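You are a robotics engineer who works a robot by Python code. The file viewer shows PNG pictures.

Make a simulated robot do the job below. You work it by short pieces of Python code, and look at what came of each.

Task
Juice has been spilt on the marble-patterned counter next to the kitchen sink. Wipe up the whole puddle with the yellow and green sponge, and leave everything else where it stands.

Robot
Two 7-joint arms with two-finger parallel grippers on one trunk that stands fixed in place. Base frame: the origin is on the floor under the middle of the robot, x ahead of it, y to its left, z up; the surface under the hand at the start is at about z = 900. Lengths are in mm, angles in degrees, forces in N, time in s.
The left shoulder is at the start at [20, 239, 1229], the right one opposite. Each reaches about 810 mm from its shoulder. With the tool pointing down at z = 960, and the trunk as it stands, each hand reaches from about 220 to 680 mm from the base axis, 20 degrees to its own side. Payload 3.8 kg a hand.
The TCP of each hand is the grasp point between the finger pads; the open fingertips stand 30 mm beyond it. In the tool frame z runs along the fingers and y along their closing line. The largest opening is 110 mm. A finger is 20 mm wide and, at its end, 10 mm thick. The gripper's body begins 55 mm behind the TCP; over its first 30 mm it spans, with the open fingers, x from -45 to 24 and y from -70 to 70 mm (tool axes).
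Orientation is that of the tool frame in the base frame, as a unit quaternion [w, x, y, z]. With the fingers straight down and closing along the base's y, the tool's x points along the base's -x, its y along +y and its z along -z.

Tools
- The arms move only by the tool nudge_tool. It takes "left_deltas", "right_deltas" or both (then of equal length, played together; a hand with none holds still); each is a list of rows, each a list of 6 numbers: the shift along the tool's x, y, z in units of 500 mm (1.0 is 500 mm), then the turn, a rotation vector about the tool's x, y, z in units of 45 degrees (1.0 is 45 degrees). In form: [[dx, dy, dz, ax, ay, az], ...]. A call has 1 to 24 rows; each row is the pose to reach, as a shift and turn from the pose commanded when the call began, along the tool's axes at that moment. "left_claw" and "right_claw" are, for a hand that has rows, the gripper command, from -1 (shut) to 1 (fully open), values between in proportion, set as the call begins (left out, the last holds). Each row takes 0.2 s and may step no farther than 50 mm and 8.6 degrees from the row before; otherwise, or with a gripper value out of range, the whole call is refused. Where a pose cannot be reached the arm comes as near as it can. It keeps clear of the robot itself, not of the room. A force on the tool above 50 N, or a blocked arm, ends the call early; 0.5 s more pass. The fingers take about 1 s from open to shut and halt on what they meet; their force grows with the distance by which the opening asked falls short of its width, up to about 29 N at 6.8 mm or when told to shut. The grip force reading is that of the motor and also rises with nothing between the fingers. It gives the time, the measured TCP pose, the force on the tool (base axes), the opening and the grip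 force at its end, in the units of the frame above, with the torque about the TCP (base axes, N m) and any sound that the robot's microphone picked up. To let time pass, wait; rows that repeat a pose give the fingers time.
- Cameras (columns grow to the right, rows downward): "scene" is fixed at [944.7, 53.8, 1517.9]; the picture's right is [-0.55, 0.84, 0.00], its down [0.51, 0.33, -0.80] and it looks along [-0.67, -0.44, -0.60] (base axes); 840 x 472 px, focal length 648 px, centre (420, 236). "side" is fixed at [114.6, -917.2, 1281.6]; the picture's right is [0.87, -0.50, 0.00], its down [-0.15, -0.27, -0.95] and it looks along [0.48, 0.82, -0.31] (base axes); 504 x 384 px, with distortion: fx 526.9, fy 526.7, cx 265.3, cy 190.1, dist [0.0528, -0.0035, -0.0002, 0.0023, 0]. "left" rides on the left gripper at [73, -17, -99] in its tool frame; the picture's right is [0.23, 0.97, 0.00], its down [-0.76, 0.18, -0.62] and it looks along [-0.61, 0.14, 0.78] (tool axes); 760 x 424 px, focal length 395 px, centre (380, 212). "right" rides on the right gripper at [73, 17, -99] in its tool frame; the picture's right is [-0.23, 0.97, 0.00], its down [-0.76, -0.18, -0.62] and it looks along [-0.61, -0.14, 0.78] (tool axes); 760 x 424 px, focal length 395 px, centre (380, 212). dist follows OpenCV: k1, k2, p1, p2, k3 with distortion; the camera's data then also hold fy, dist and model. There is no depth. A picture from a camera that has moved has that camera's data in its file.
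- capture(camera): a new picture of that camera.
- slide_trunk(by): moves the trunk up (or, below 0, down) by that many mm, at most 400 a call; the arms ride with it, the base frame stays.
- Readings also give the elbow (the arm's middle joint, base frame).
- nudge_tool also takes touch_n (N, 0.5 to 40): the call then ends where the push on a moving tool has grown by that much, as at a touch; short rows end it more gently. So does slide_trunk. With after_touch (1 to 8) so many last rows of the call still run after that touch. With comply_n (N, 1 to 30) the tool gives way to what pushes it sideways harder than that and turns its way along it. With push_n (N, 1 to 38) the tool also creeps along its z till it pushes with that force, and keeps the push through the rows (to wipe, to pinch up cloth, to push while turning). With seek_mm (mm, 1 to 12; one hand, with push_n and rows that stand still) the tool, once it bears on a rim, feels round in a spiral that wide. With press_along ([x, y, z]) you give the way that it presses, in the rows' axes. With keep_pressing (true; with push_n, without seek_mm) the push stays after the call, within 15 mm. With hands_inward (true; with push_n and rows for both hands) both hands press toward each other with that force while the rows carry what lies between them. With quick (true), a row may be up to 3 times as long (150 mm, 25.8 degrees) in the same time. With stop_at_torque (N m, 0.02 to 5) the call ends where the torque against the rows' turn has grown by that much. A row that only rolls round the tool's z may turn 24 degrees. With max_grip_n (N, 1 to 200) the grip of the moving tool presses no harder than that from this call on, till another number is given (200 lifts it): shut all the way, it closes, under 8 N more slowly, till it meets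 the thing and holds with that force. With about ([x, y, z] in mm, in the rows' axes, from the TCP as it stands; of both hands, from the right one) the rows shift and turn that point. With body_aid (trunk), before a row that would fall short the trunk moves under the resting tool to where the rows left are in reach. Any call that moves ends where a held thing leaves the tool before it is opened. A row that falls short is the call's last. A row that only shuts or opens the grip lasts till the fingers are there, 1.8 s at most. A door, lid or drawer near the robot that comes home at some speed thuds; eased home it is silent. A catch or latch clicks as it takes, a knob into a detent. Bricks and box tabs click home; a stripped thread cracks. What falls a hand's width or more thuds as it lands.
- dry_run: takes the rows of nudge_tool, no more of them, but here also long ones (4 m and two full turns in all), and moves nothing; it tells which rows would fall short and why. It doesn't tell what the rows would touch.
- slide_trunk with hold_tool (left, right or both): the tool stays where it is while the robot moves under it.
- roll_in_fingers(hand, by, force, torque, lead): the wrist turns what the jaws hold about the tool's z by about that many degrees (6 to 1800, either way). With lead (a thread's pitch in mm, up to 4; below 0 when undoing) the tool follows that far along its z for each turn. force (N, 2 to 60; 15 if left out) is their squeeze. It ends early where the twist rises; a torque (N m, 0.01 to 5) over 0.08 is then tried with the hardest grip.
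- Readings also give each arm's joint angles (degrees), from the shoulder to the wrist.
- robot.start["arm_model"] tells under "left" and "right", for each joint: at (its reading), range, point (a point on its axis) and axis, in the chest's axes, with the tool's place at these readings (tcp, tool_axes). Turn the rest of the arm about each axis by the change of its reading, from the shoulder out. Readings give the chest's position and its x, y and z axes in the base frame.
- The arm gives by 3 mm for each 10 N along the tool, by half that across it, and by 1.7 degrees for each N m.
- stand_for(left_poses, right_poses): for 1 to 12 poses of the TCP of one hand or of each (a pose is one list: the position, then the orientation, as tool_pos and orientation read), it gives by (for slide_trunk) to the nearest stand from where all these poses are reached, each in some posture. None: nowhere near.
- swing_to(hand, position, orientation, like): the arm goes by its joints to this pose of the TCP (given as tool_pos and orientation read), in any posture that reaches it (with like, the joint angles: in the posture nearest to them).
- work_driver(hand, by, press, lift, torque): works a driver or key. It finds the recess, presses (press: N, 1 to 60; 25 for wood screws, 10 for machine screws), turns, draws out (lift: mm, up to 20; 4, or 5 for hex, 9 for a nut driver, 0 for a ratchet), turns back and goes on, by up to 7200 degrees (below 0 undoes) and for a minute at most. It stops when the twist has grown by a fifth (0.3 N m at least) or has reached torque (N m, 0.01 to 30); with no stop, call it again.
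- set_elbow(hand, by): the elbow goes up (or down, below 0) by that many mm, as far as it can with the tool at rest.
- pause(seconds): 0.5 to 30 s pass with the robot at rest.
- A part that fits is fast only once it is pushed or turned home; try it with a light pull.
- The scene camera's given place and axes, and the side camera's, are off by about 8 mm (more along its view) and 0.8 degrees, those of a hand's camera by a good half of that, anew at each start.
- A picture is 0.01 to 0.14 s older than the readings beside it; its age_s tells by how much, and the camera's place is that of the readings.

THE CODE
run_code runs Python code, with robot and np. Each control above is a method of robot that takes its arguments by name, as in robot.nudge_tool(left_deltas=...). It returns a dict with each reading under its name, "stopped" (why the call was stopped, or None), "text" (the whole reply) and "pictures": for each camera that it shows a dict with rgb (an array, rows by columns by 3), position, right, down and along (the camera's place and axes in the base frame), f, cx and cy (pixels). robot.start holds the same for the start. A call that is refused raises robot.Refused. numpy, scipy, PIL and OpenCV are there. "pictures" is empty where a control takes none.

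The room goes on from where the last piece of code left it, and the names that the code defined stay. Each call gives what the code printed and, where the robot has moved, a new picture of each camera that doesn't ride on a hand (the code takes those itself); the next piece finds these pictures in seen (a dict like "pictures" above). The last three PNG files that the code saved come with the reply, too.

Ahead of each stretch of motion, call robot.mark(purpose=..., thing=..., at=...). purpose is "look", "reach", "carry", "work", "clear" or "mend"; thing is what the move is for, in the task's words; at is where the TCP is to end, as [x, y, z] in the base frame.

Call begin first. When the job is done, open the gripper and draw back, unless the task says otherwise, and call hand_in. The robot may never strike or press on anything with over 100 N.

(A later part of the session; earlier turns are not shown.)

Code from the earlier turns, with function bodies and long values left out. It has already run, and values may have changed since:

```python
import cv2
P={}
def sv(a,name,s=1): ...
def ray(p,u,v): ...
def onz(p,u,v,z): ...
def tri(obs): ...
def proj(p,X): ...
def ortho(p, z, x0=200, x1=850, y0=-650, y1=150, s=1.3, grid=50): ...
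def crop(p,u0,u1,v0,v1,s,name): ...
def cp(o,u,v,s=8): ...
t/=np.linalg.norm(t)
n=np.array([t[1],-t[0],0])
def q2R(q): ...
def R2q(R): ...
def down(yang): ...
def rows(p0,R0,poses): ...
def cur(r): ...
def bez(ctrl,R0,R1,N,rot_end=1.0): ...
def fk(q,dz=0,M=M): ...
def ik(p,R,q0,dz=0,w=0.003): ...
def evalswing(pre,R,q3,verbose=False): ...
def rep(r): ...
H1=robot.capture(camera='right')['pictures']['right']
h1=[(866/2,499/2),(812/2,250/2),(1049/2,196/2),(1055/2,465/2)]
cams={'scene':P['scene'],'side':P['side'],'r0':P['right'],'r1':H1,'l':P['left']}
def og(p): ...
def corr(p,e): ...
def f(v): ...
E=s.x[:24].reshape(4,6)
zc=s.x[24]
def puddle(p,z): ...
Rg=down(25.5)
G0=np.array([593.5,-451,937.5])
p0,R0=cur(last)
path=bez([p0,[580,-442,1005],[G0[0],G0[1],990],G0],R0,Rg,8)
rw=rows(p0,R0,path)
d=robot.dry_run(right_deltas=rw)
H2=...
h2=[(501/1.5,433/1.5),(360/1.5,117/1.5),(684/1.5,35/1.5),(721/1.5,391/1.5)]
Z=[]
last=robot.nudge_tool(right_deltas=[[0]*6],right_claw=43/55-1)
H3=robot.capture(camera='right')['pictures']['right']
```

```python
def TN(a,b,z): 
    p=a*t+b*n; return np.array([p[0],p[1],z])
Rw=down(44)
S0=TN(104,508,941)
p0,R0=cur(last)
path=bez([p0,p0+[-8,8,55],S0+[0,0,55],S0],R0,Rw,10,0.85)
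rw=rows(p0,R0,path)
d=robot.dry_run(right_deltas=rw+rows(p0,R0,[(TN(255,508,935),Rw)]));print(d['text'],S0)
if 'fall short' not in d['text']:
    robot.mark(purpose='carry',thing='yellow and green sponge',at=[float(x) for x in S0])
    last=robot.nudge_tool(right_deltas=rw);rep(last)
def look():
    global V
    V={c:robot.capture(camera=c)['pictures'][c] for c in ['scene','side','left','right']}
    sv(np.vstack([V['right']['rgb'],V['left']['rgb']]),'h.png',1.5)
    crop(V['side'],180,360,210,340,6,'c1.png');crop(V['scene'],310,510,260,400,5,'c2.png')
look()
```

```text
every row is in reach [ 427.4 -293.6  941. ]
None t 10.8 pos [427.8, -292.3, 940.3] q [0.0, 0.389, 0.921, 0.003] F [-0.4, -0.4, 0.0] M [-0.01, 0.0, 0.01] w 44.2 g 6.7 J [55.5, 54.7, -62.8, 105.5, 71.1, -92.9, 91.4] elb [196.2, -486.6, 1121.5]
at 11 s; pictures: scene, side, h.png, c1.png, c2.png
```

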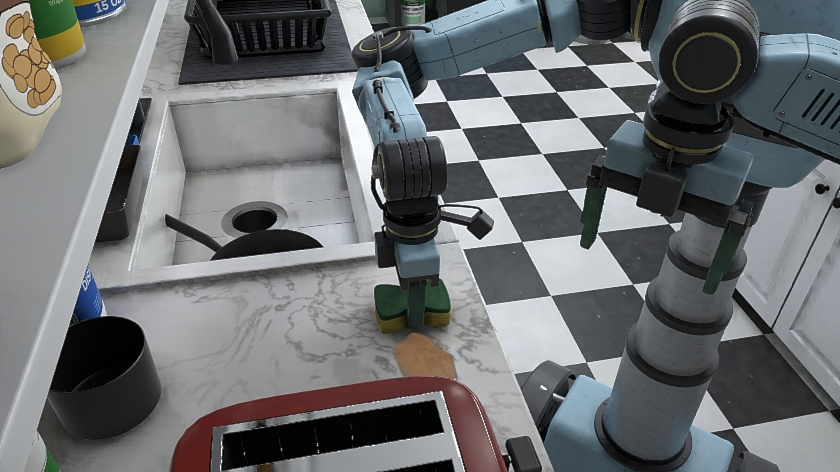

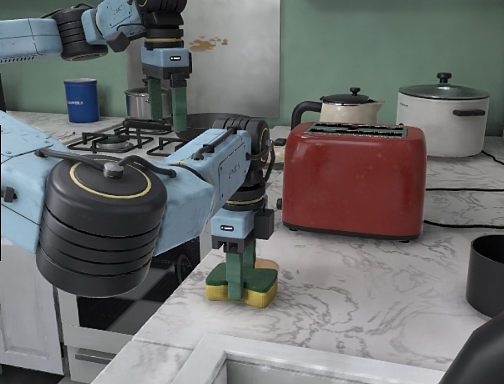

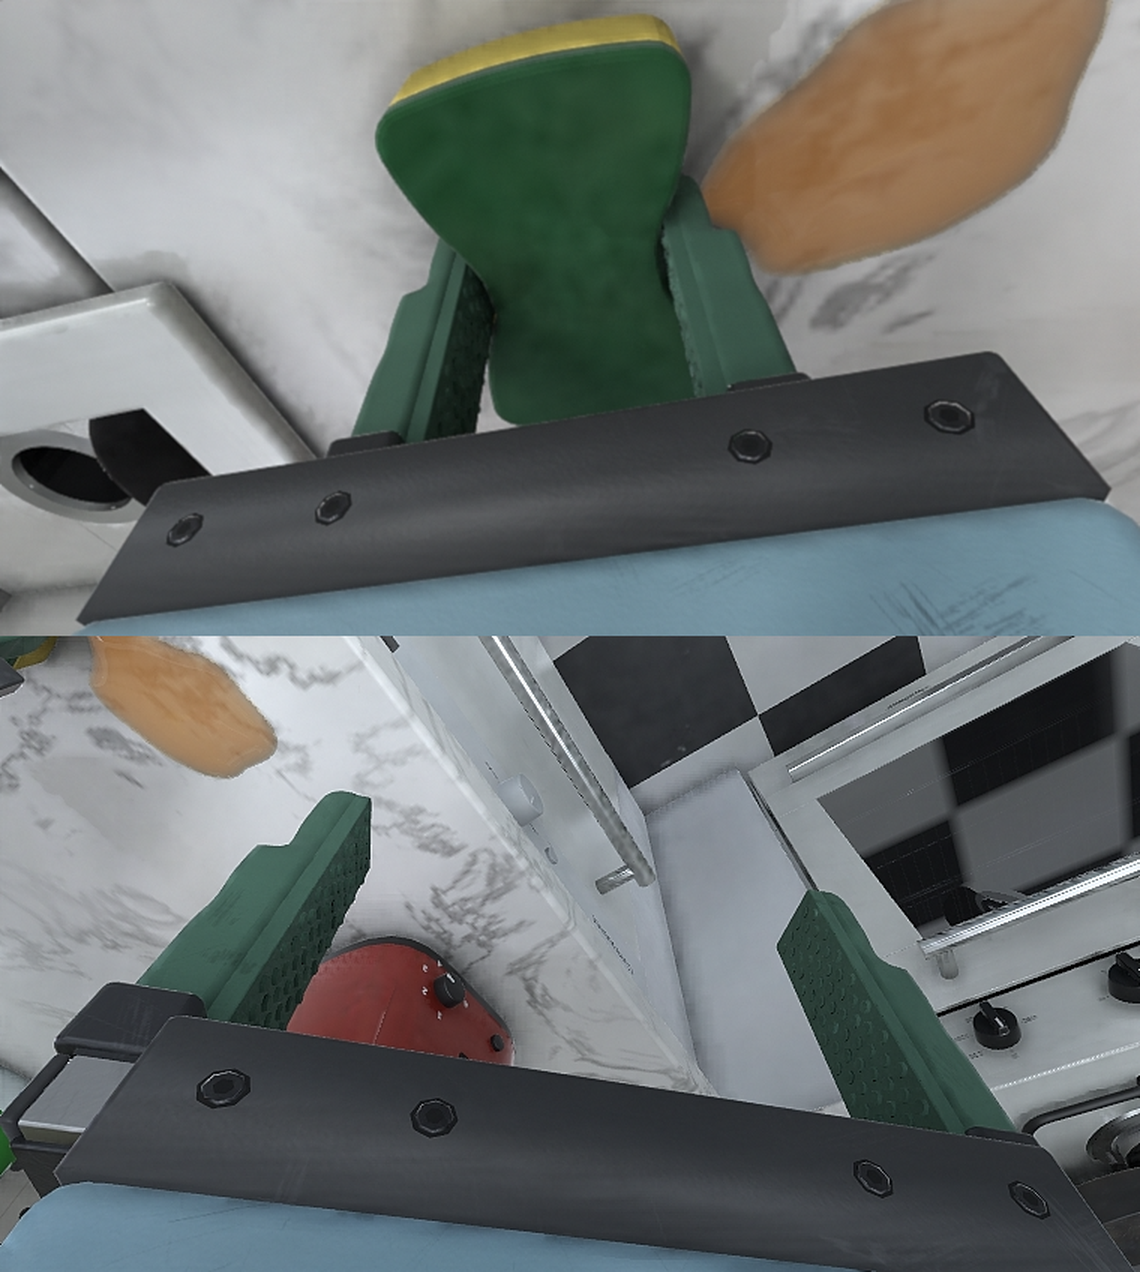

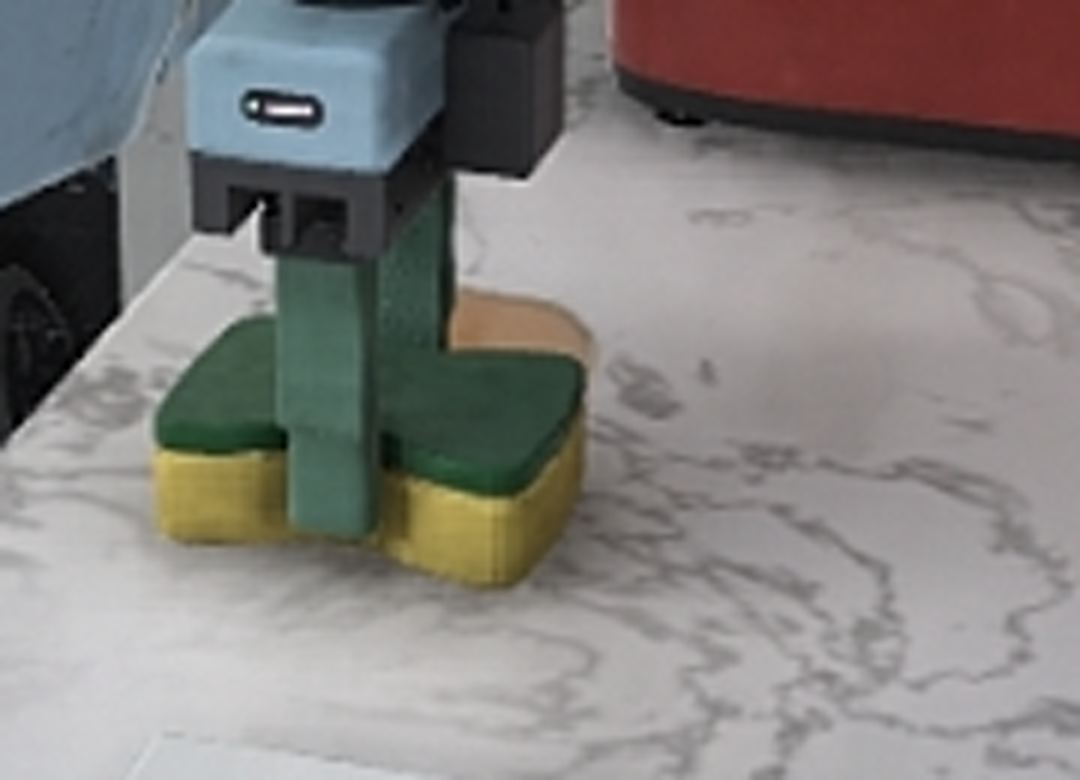

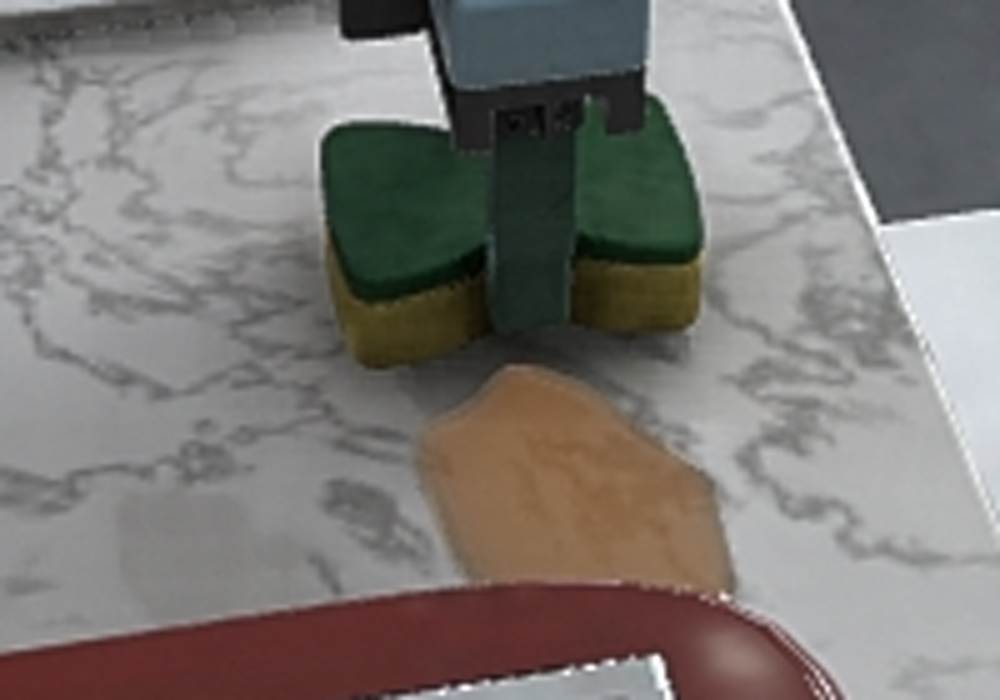

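```python
p0,R0=cur(last)
S1=TN(250,508,936)
robot.mark(purpose='work',thing='puddle of juice',at=[float(x) for x in S1])
ds=np.r_[0,1,3,np.linspace(8,146,21)]
rw=[[0,float(d/500),0,0,0,0] for d in ds]
rw=rows(p0,R0,[(p0+t*d,R0) for d in ds])
last=robot.nudge_tool(right_deltas=rw,push_n=3.5);rep(last);print(last['text'][:300])
look()
```

```text
None t 16.1 pos [533.1, -192.4, 936.8] q [-0.001, 0.389, 0.921, 0.002] F [-1.7, -1.4, 2.9] M [-0.06, 0.05, 0.03] w 44.5 g 6.9 J [64.3, 28.6, -65.5, 75.9, 65.6, -94.9, 87.3] elb [291.3, -369.5, 1111.2]
time_s: 16.1
left_tool_pos: [421.4, -22.0, 1141.0]
left_orientation: [0.001, -0.001, 1.0, 0.0]
left_contact_force: [-0.2, -0.2, 0.7]
left_moment: [0.0, 0.01, -0.02]
left_gripper_width: 110.2
left_grasp_force: 0.1
left_joint angles: [93.5, 8.3, -76.5, 87.6, -87.1, 104.1, -99.9]
left_elbow: [342.2, 25
at 16 s; pictures: scene, side, h.png, c1.png, c2.png
```

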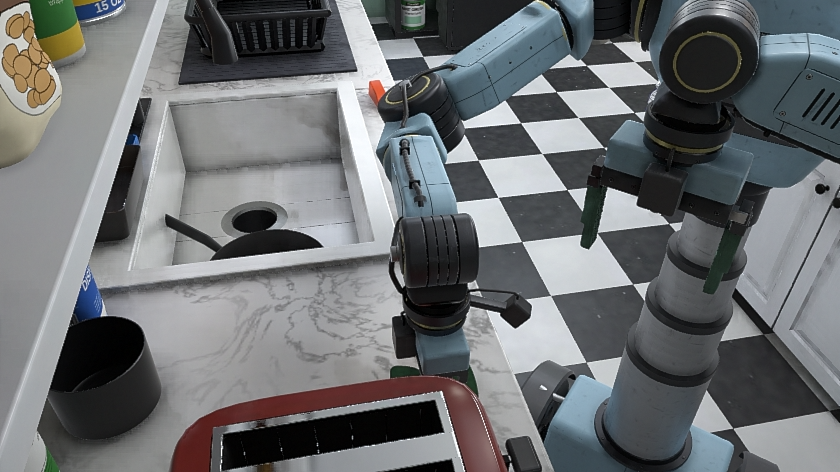

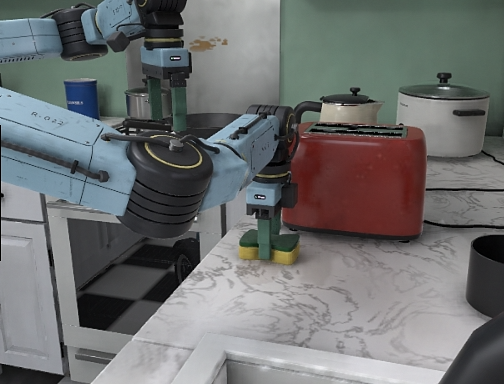

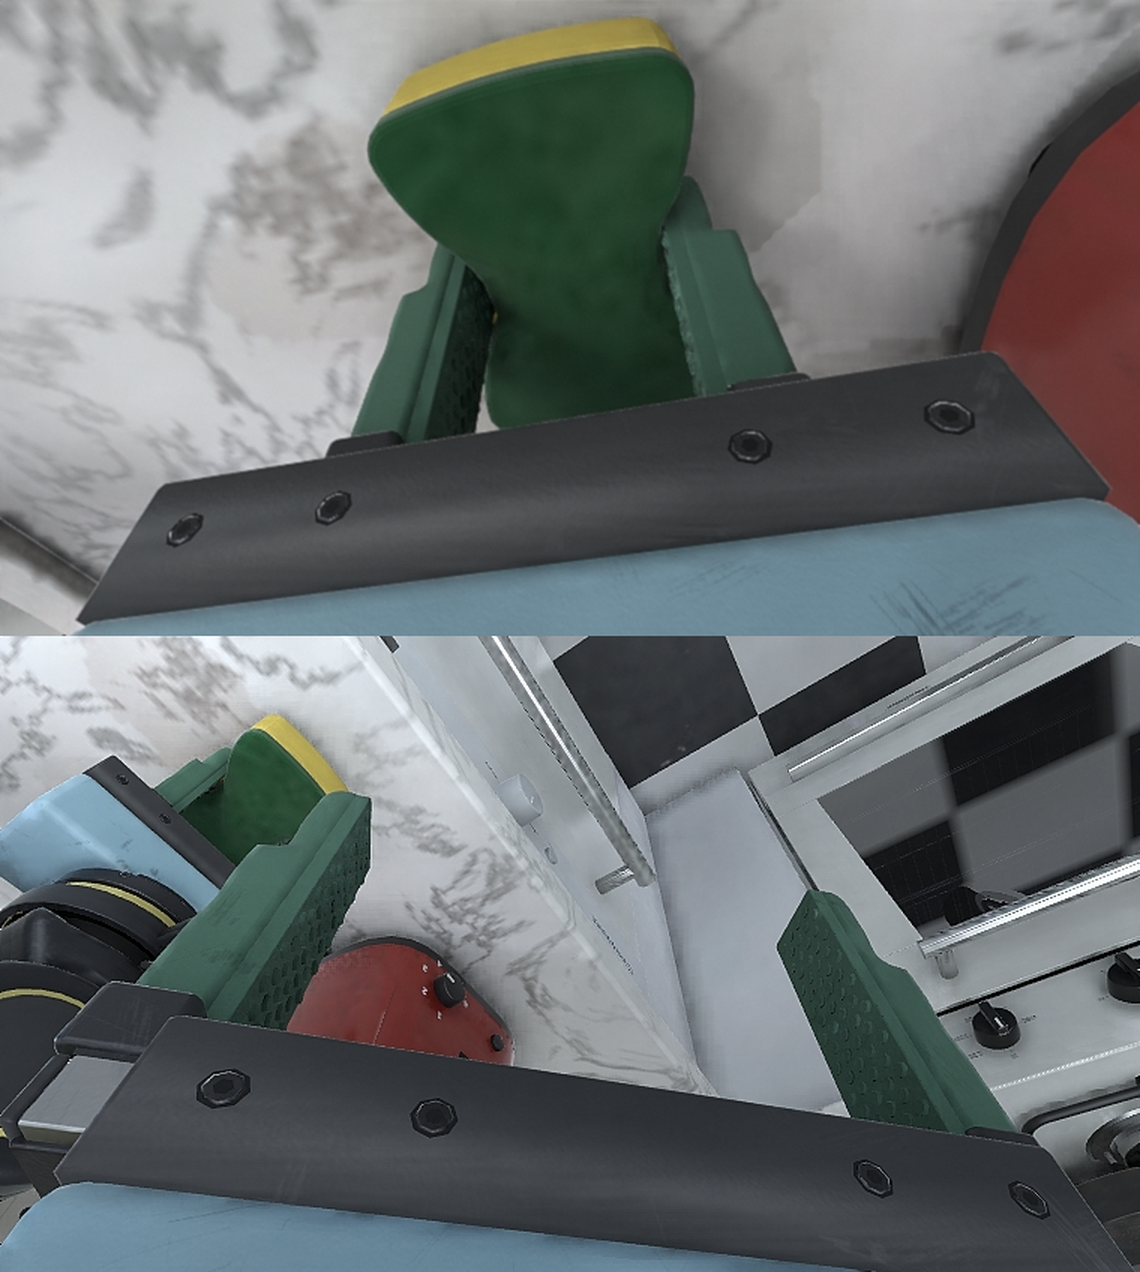

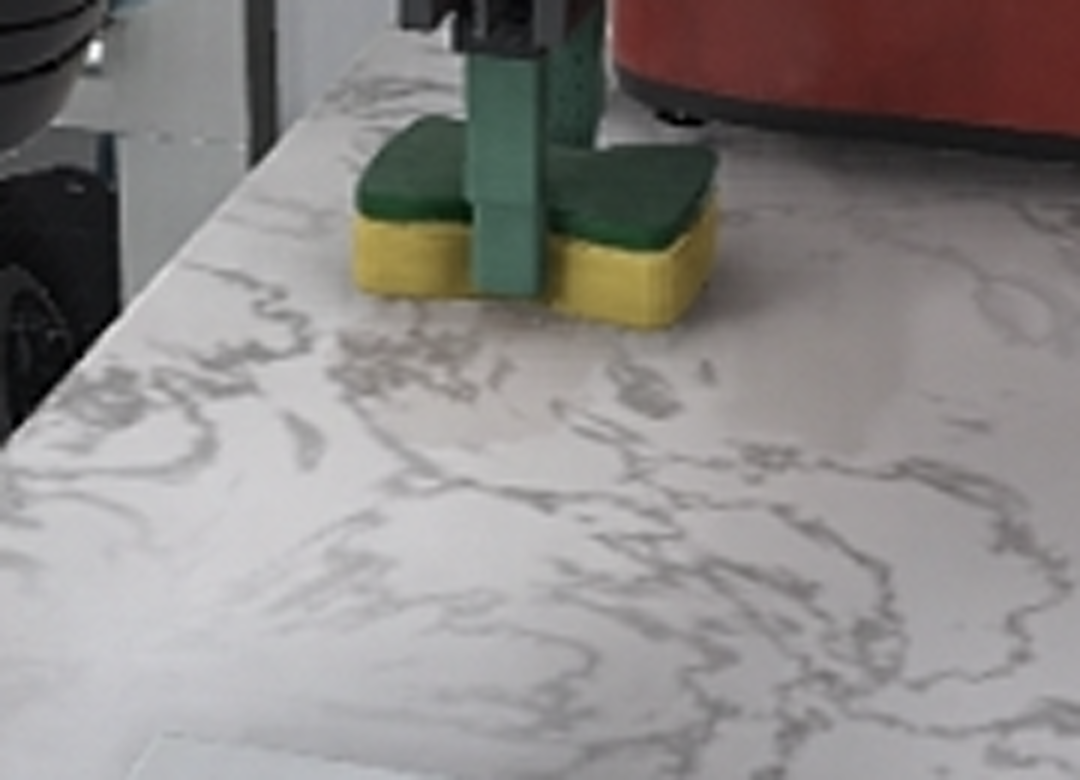

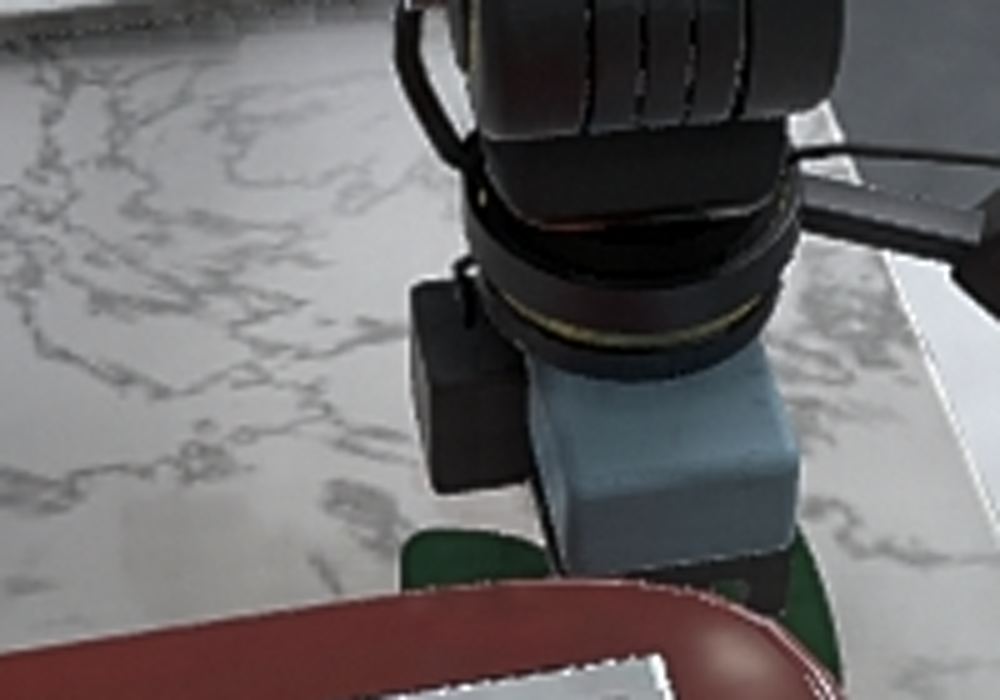

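```python
p0,R0=cur(last)
S2=TN(100,506,936)
robot.mark(purpose='work',thing='puddle of juice',at=[float(x) for x in S2])
dv=S2-p0;dv[2]=0
rw=rows(p0,R0,[(p0+dv*k,R0) for k in np.linspace(0.025,1,24)])
last=robot.nudge_tool(right_deltas=rw,push_n=4);rep(last)
look()
```

```text
None t 21.2 pos [425.0, -293.0, 935.2] q [0.003, 0.389, 0.921, 0.005] F [2.0, 0.6, 5.4] M [0.02, -0.05, 0.0] w 44.5 g 6.9 J [52.9, 54.6, -60.3, 106.1, 69.8, -93.1, 91.1] elb [194.7, -488.1, 1118.2]
at 21 s; pictures: scene, side, h.png, c1.png, c2.png
```

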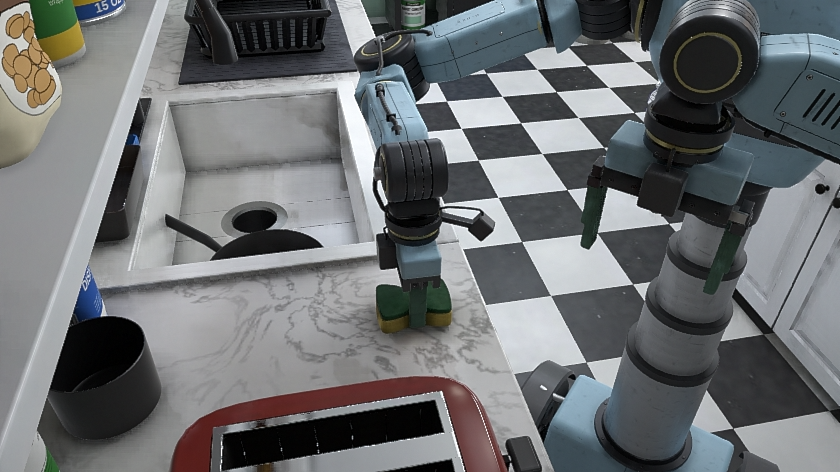

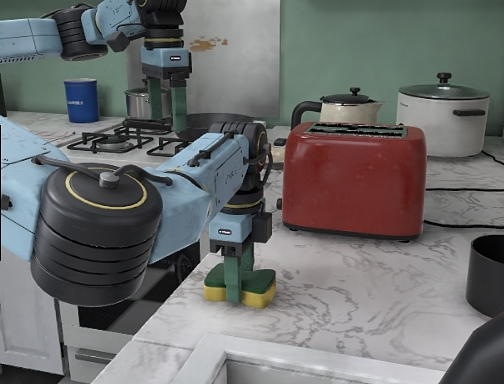

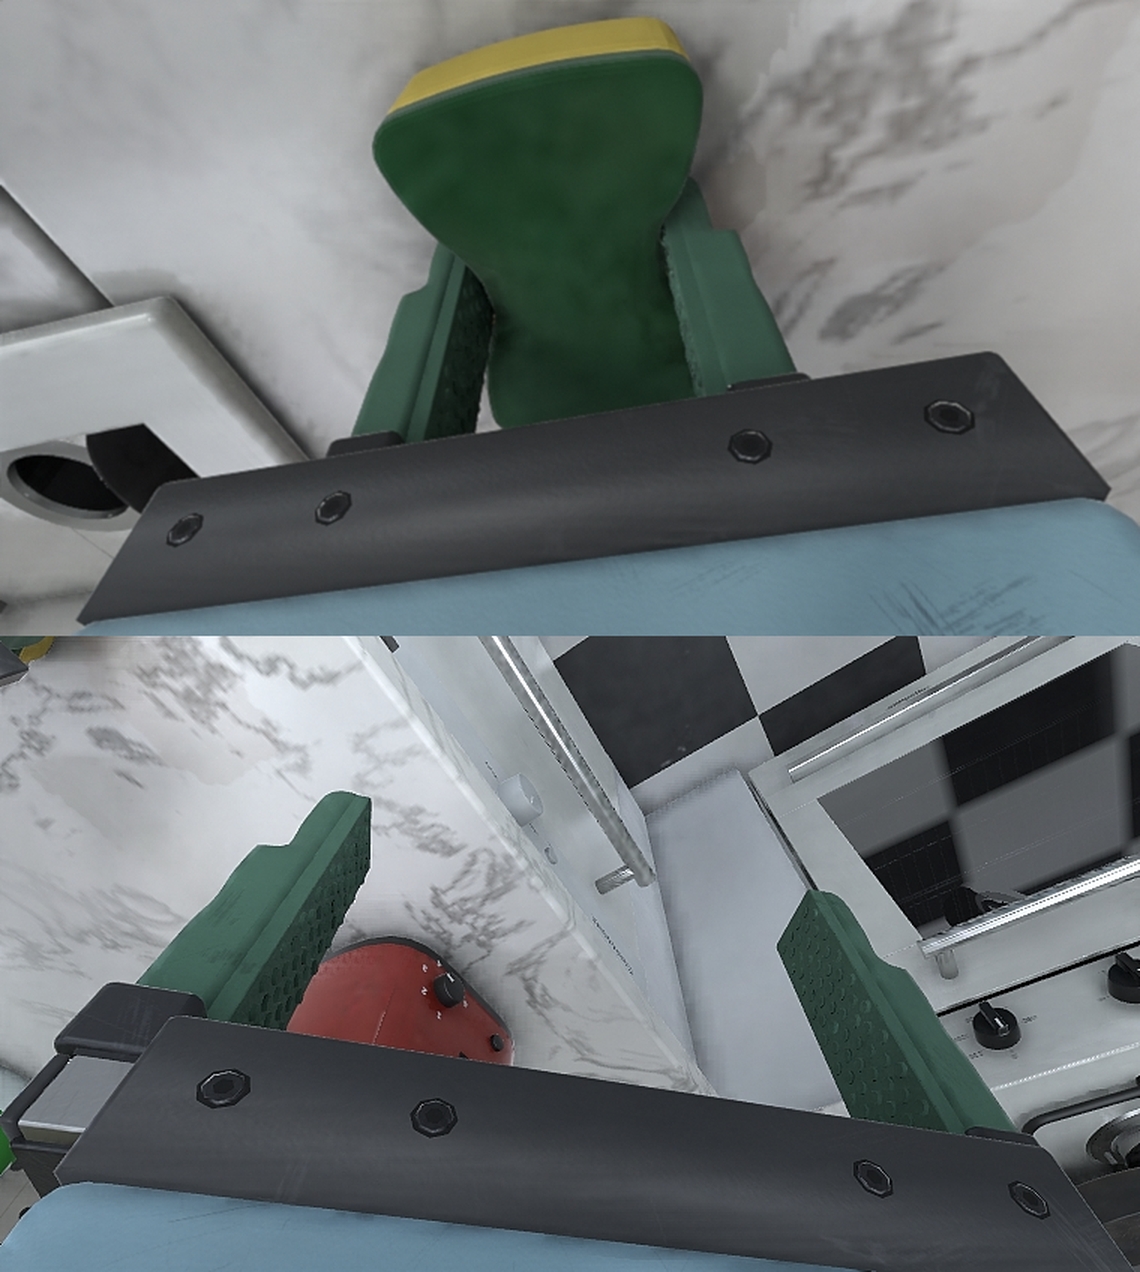

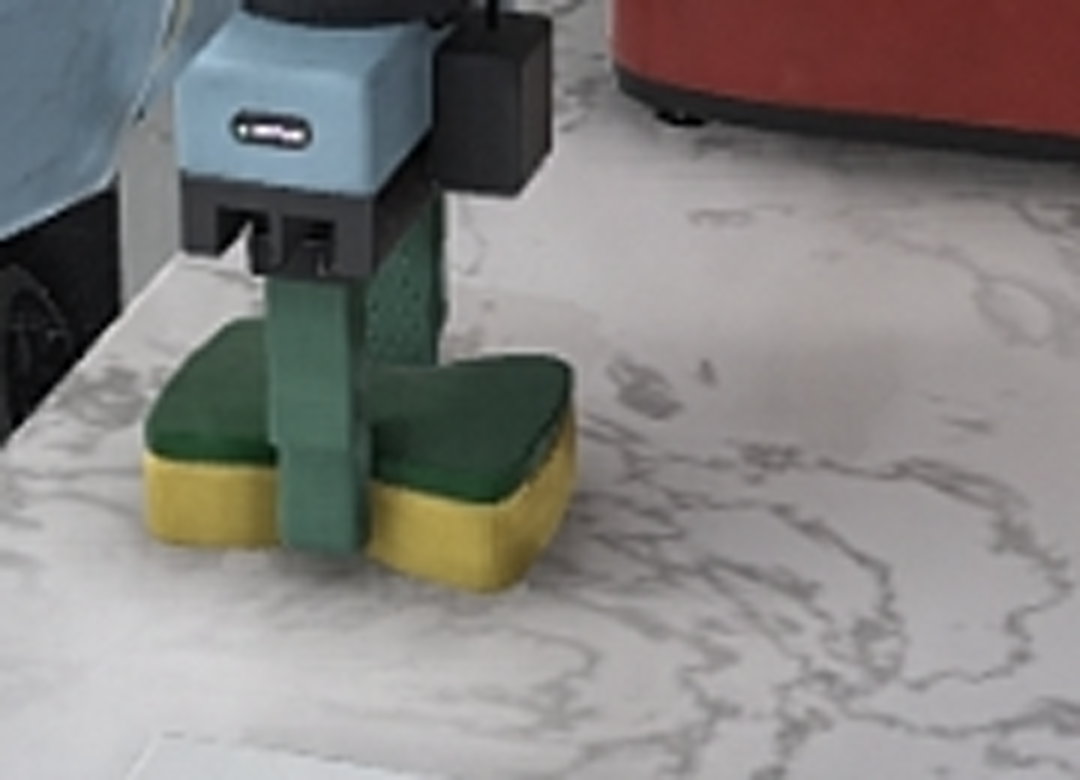

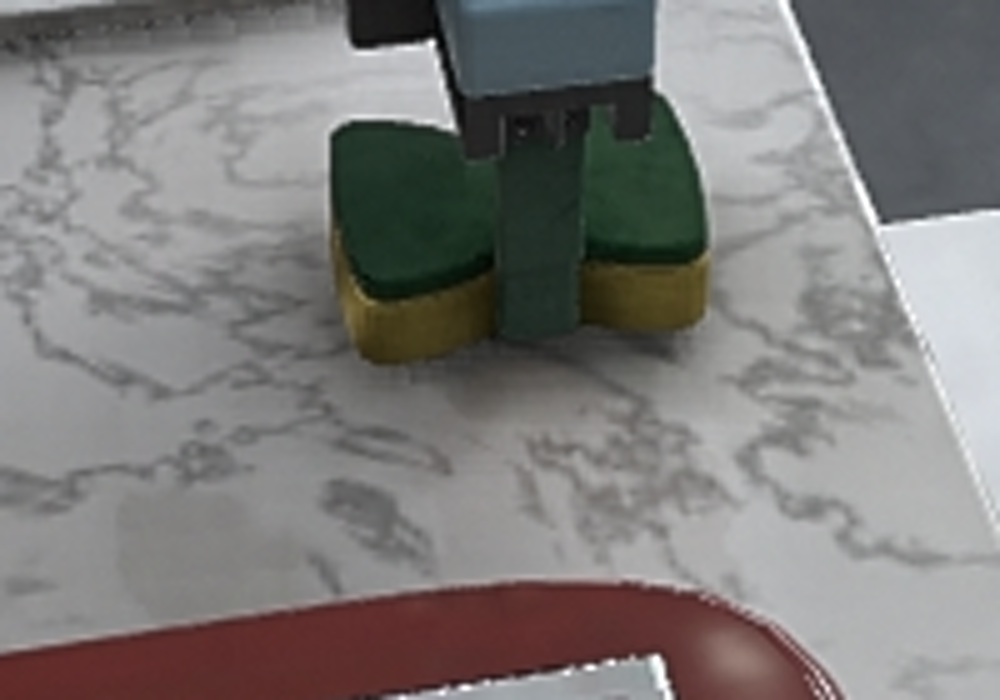

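```python
Q0=puddle(corr(cams['r0'],E[2]),zc)
hull=cv2.convexHull(Q0.astype(np.float32))[:,0]
ci={'scene':0,'side':1,'right':2,'left':3}
def avg(c,N=6):
    L=[robot.capture(camera=c)['pictures'][c] for _ in range(N)]
    p=dict(L[0]);p['rgb']=np.mean([l['rgb'].astype(float) for l in L],0);return p
def tint(p,c):
    a=p['rgb'].astype(np.float32);b=cv2.GaussianBlur(a,(0,0),1.0)
    g=b.mean(2,keepdims=True);ch=(b-g)/(g+5)
    q=dict(corr(p,E[ci[c]]));o1=ortho(q,zc,360,640,-380,-100,1.8,0)
    q['rgb']=np.clip(150+ch*150*14,0,255);o2=ortho(q,zc,360,640,-380,-100,1.8,0)
    pts=np.stack([(-100-hull[:,1])*1.8,(640-hull[:,0])*1.8],1).astype(np.int32)
    for o in (o1,o2):
        for x in pts: cv2.circle(o,tuple(map(int,x)),1,(0,0,255),-1)
    return np.vstack([o1,o2])
A={c:avg(c) for c in ['scene','left','right']}
sv(np.hstack([tint(A[c],c) for c in A]),'t.png')
sv(np.hstack([tint(P[c],c) for c in ['scene','left','right']]),'t0.png')
```

```text
at 21 s; pictures: t.png, t0.png
```

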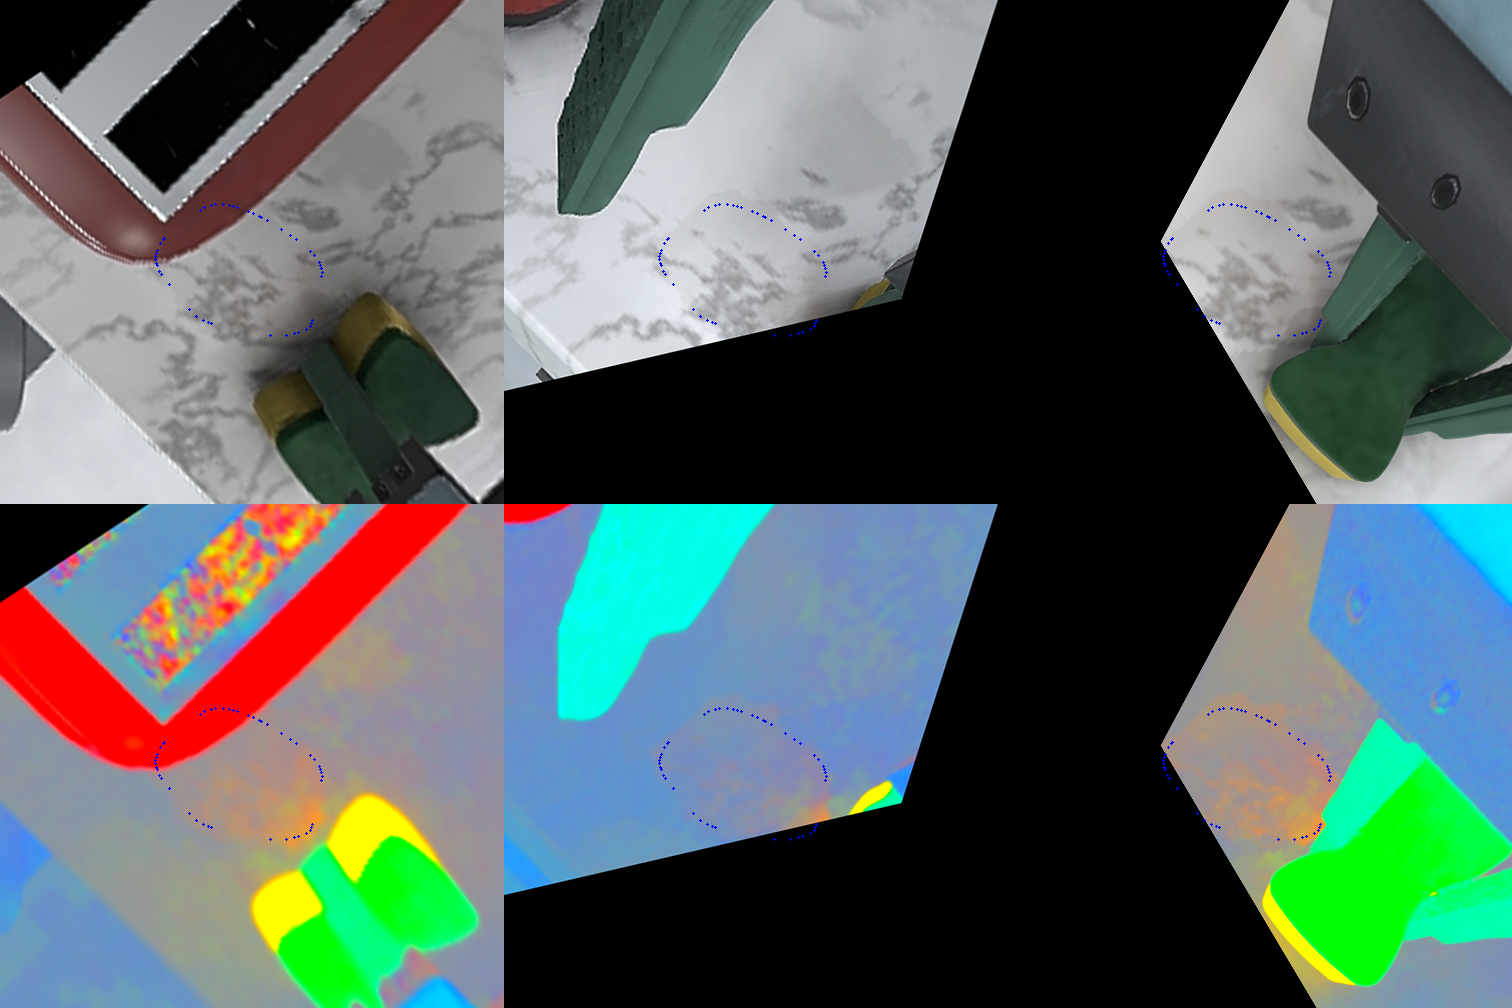

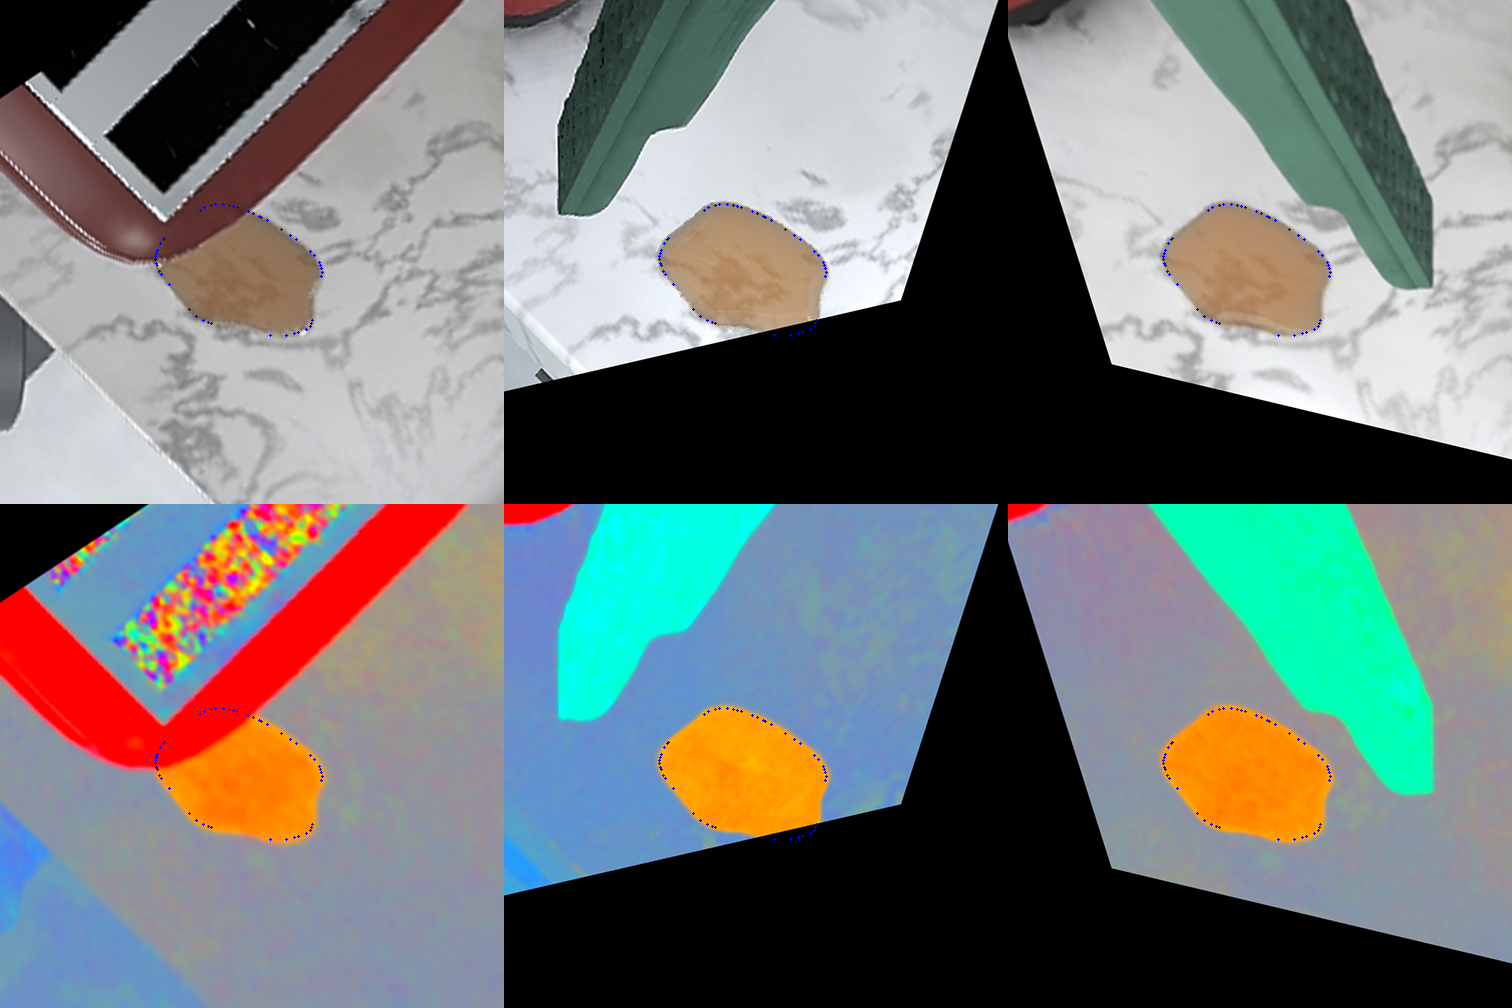

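```python
def prof(p,c):
    q=corr(p,E[ci[c]]);b=cv2.GaussianBlur(p['rgb'].astype(np.float32),(0,0),2);w=((b[...,0]-b[...,2])/b.mean(2)*100).astype(np.float32)
    ts=np.arange(110,300,15);ns=np.arange(450,580,15)
    X=np.array([[TN(a,bb,zc) for a in ts] for bb in ns]);uv=proj(q,X).astype(np.float32)
    out=cv2.remap(w,uv[...,0],uv[...,1],cv2.INTER_LINEAR,borderValue=np.nan)
    print(c,'t',ts);print(np.c_[ns,out])
prof(A['left'],'left')
p0,R0=cur(last)
robot.mark(purpose='work',thing='puddle of juice',at=[float(x) for x in TN(92,512,935)])
def stroke(way,N=24,push=4):
    global last
    p0,R0=cur(last)
    W=np.array([p0]+[TN(a,b,p0[2]) for a,b in way]);L=np.r_[0,np.cumsum(np.linalg.norm(np.diff(W,axis=0),axis=1))]
    pts=[np.array([np.interp(k*L[-1],L,W[:,j]) for j in range(3)]) for k in np.linspace(0.7/N,1,N)]
    last=robot.nudge_tool(right_deltas=rows(p0,R0,[(p,R0) for p in pts]),push_n=push);rep(last)
stroke([(135,497),(235,497),(256,506)])
if last['stopped'] is None: stroke([(238,518),(130,518),(92,512)])
A2={c:avg(c) for c in ['scene','left','right']}
sv(np.hstack([tint(A2[c],c) for c in A2]),'t.png');prof(A2['left'],'left')
sv(np.vstack([A2['right']['rgb'],A2['left']['rgb']]),'h.png',1.5)
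```

```text
left t [110 125 140 155 170 185 200 215 230 245 260 275 290]
[[450.    nan   nan   nan   nan   nan  -3.9  -4.   -5.5  -5.5  -5.6  -5.3  -5.1  -4.7]
 [465.    nan   nan   nan   nan   nan  -4.6  -4.7  -5.5  -5.4  -5.3  -5.1 -11.6 -22.8]
 [480.    nan   nan   nan   nan  -3.7  -2.7  -3.6  -4.2  -2.7  -4.9  -5.  -22.4 -23.7]
 [495.    nan   nan   nan   nan  -1.7  -3.3  -2.3  -3.8  -3.1  -4.8  -4.7 -18.1 -24.5]
 [510.    nan   nan   nan   0.2  -0.3  -2.9  -2.9  -3.4  -3.1  -4.8  -4.9  -5.2 -23.9]
 [525.    nan   nan   4.   -0.2  -2.2  -2.7  -3.1  -2.7  -2.6  -4.7  -4.7  -4.5 -24. ]
 [540.    nan   nan  -1.1  -1.9  -1.4  -2.9  -2.6  -3.7  -4.3  -4.   -4.5 -18.9 -24.1]
 [555.    nan -11.1  -3.4  -4.3  -4.7  -4.5  -4.   -3.9  -3.7  -3.8  -4.3 -16.9 -24.4]
 [570.    nan -11.4  -4.7  -5.   -4.6  -4.4  -3.5  -3.7  -3.5  -3.   -3.1  -6.7 -24.1]]
None t 26.5 pos [532.9, -188.6, 935.1] q [-0.002, 0.39, 0.921, 0.0] F [-1.9, -0.4, 3.5] M [-0.06, 0.05, 0.02] w 44.5 g 7.3 J [63.3, 27.5, -63.6, 75.5, 64.0, -96.0, 87.0] elb [290.4, -365.6, 1107.8]
None t 31.8 pos [423.8, -303.7, 934.7] q [0.002, 0.391, 0.921, 0.004] F [2.4, 2.0, 5.4] M [0.07, -0.05, -0.02] w 44.5 g 7.3 J [50.6, 55.4, -57.3, 106.0, 69.2, -93.9, 89.4] elb [187.3, -490.9, 1114.1]
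left t [110 125 140 155 170 185 200 215 230 245 260 275 290]
[[450.    nan   nan   nan   nan   nan  -3.9  -3.9  -5.3  -5.6  -5.6  -5.3  -4.9  -4.5]
 [465.    nan   nan   nan   nan   nan  -4.9  -5.3  -5.6  -5.4  -5.2  -5.1 -11.5 -23. ]
 [480.    nan   nan   nan   nan  -5.   -4.2  -5.   -5.3  -4.3  -4.8  -5.1 -22.5 -23.8]
 [495.    nan   nan   nan   nan  -4.5  -4.7  -4.4  -5.   -4.7  -4.8  -4.8 -17.5 -24.3]
 [510.    nan   nan   nan  -3.   -3.5  -4.3  -4.5  -4.5  -4.3  -4.8  -4.9  -5.3 -23.9]
 [525.    nan   nan  -1.9  -2.7  -4.3  -4.5  -4.5  -4.1  -3.9  -4.6  -4.6  -4.6 -23.9]
 [540.    nan   nan  -3.4  -3.4  -3.7  -4.4  -4.3  -4.2  -4.2  -4.1  -4.5 -18.8 -24. ]
 [555.    nan  61.5  -3.9  -4.6  -4.6  -4.3  -3.8  -3.8  -3.6  -3.7  -4.4 -16.6 -24.4]
 [570.    nan  -1.8  -4.3  -4.7  -4.5  -4.3  -3.7  -3.5  -3.5  -3.1  -3.2  -6.4 -24.1]]
at 32 s; pictures: scene, side, t.png, h.png
```

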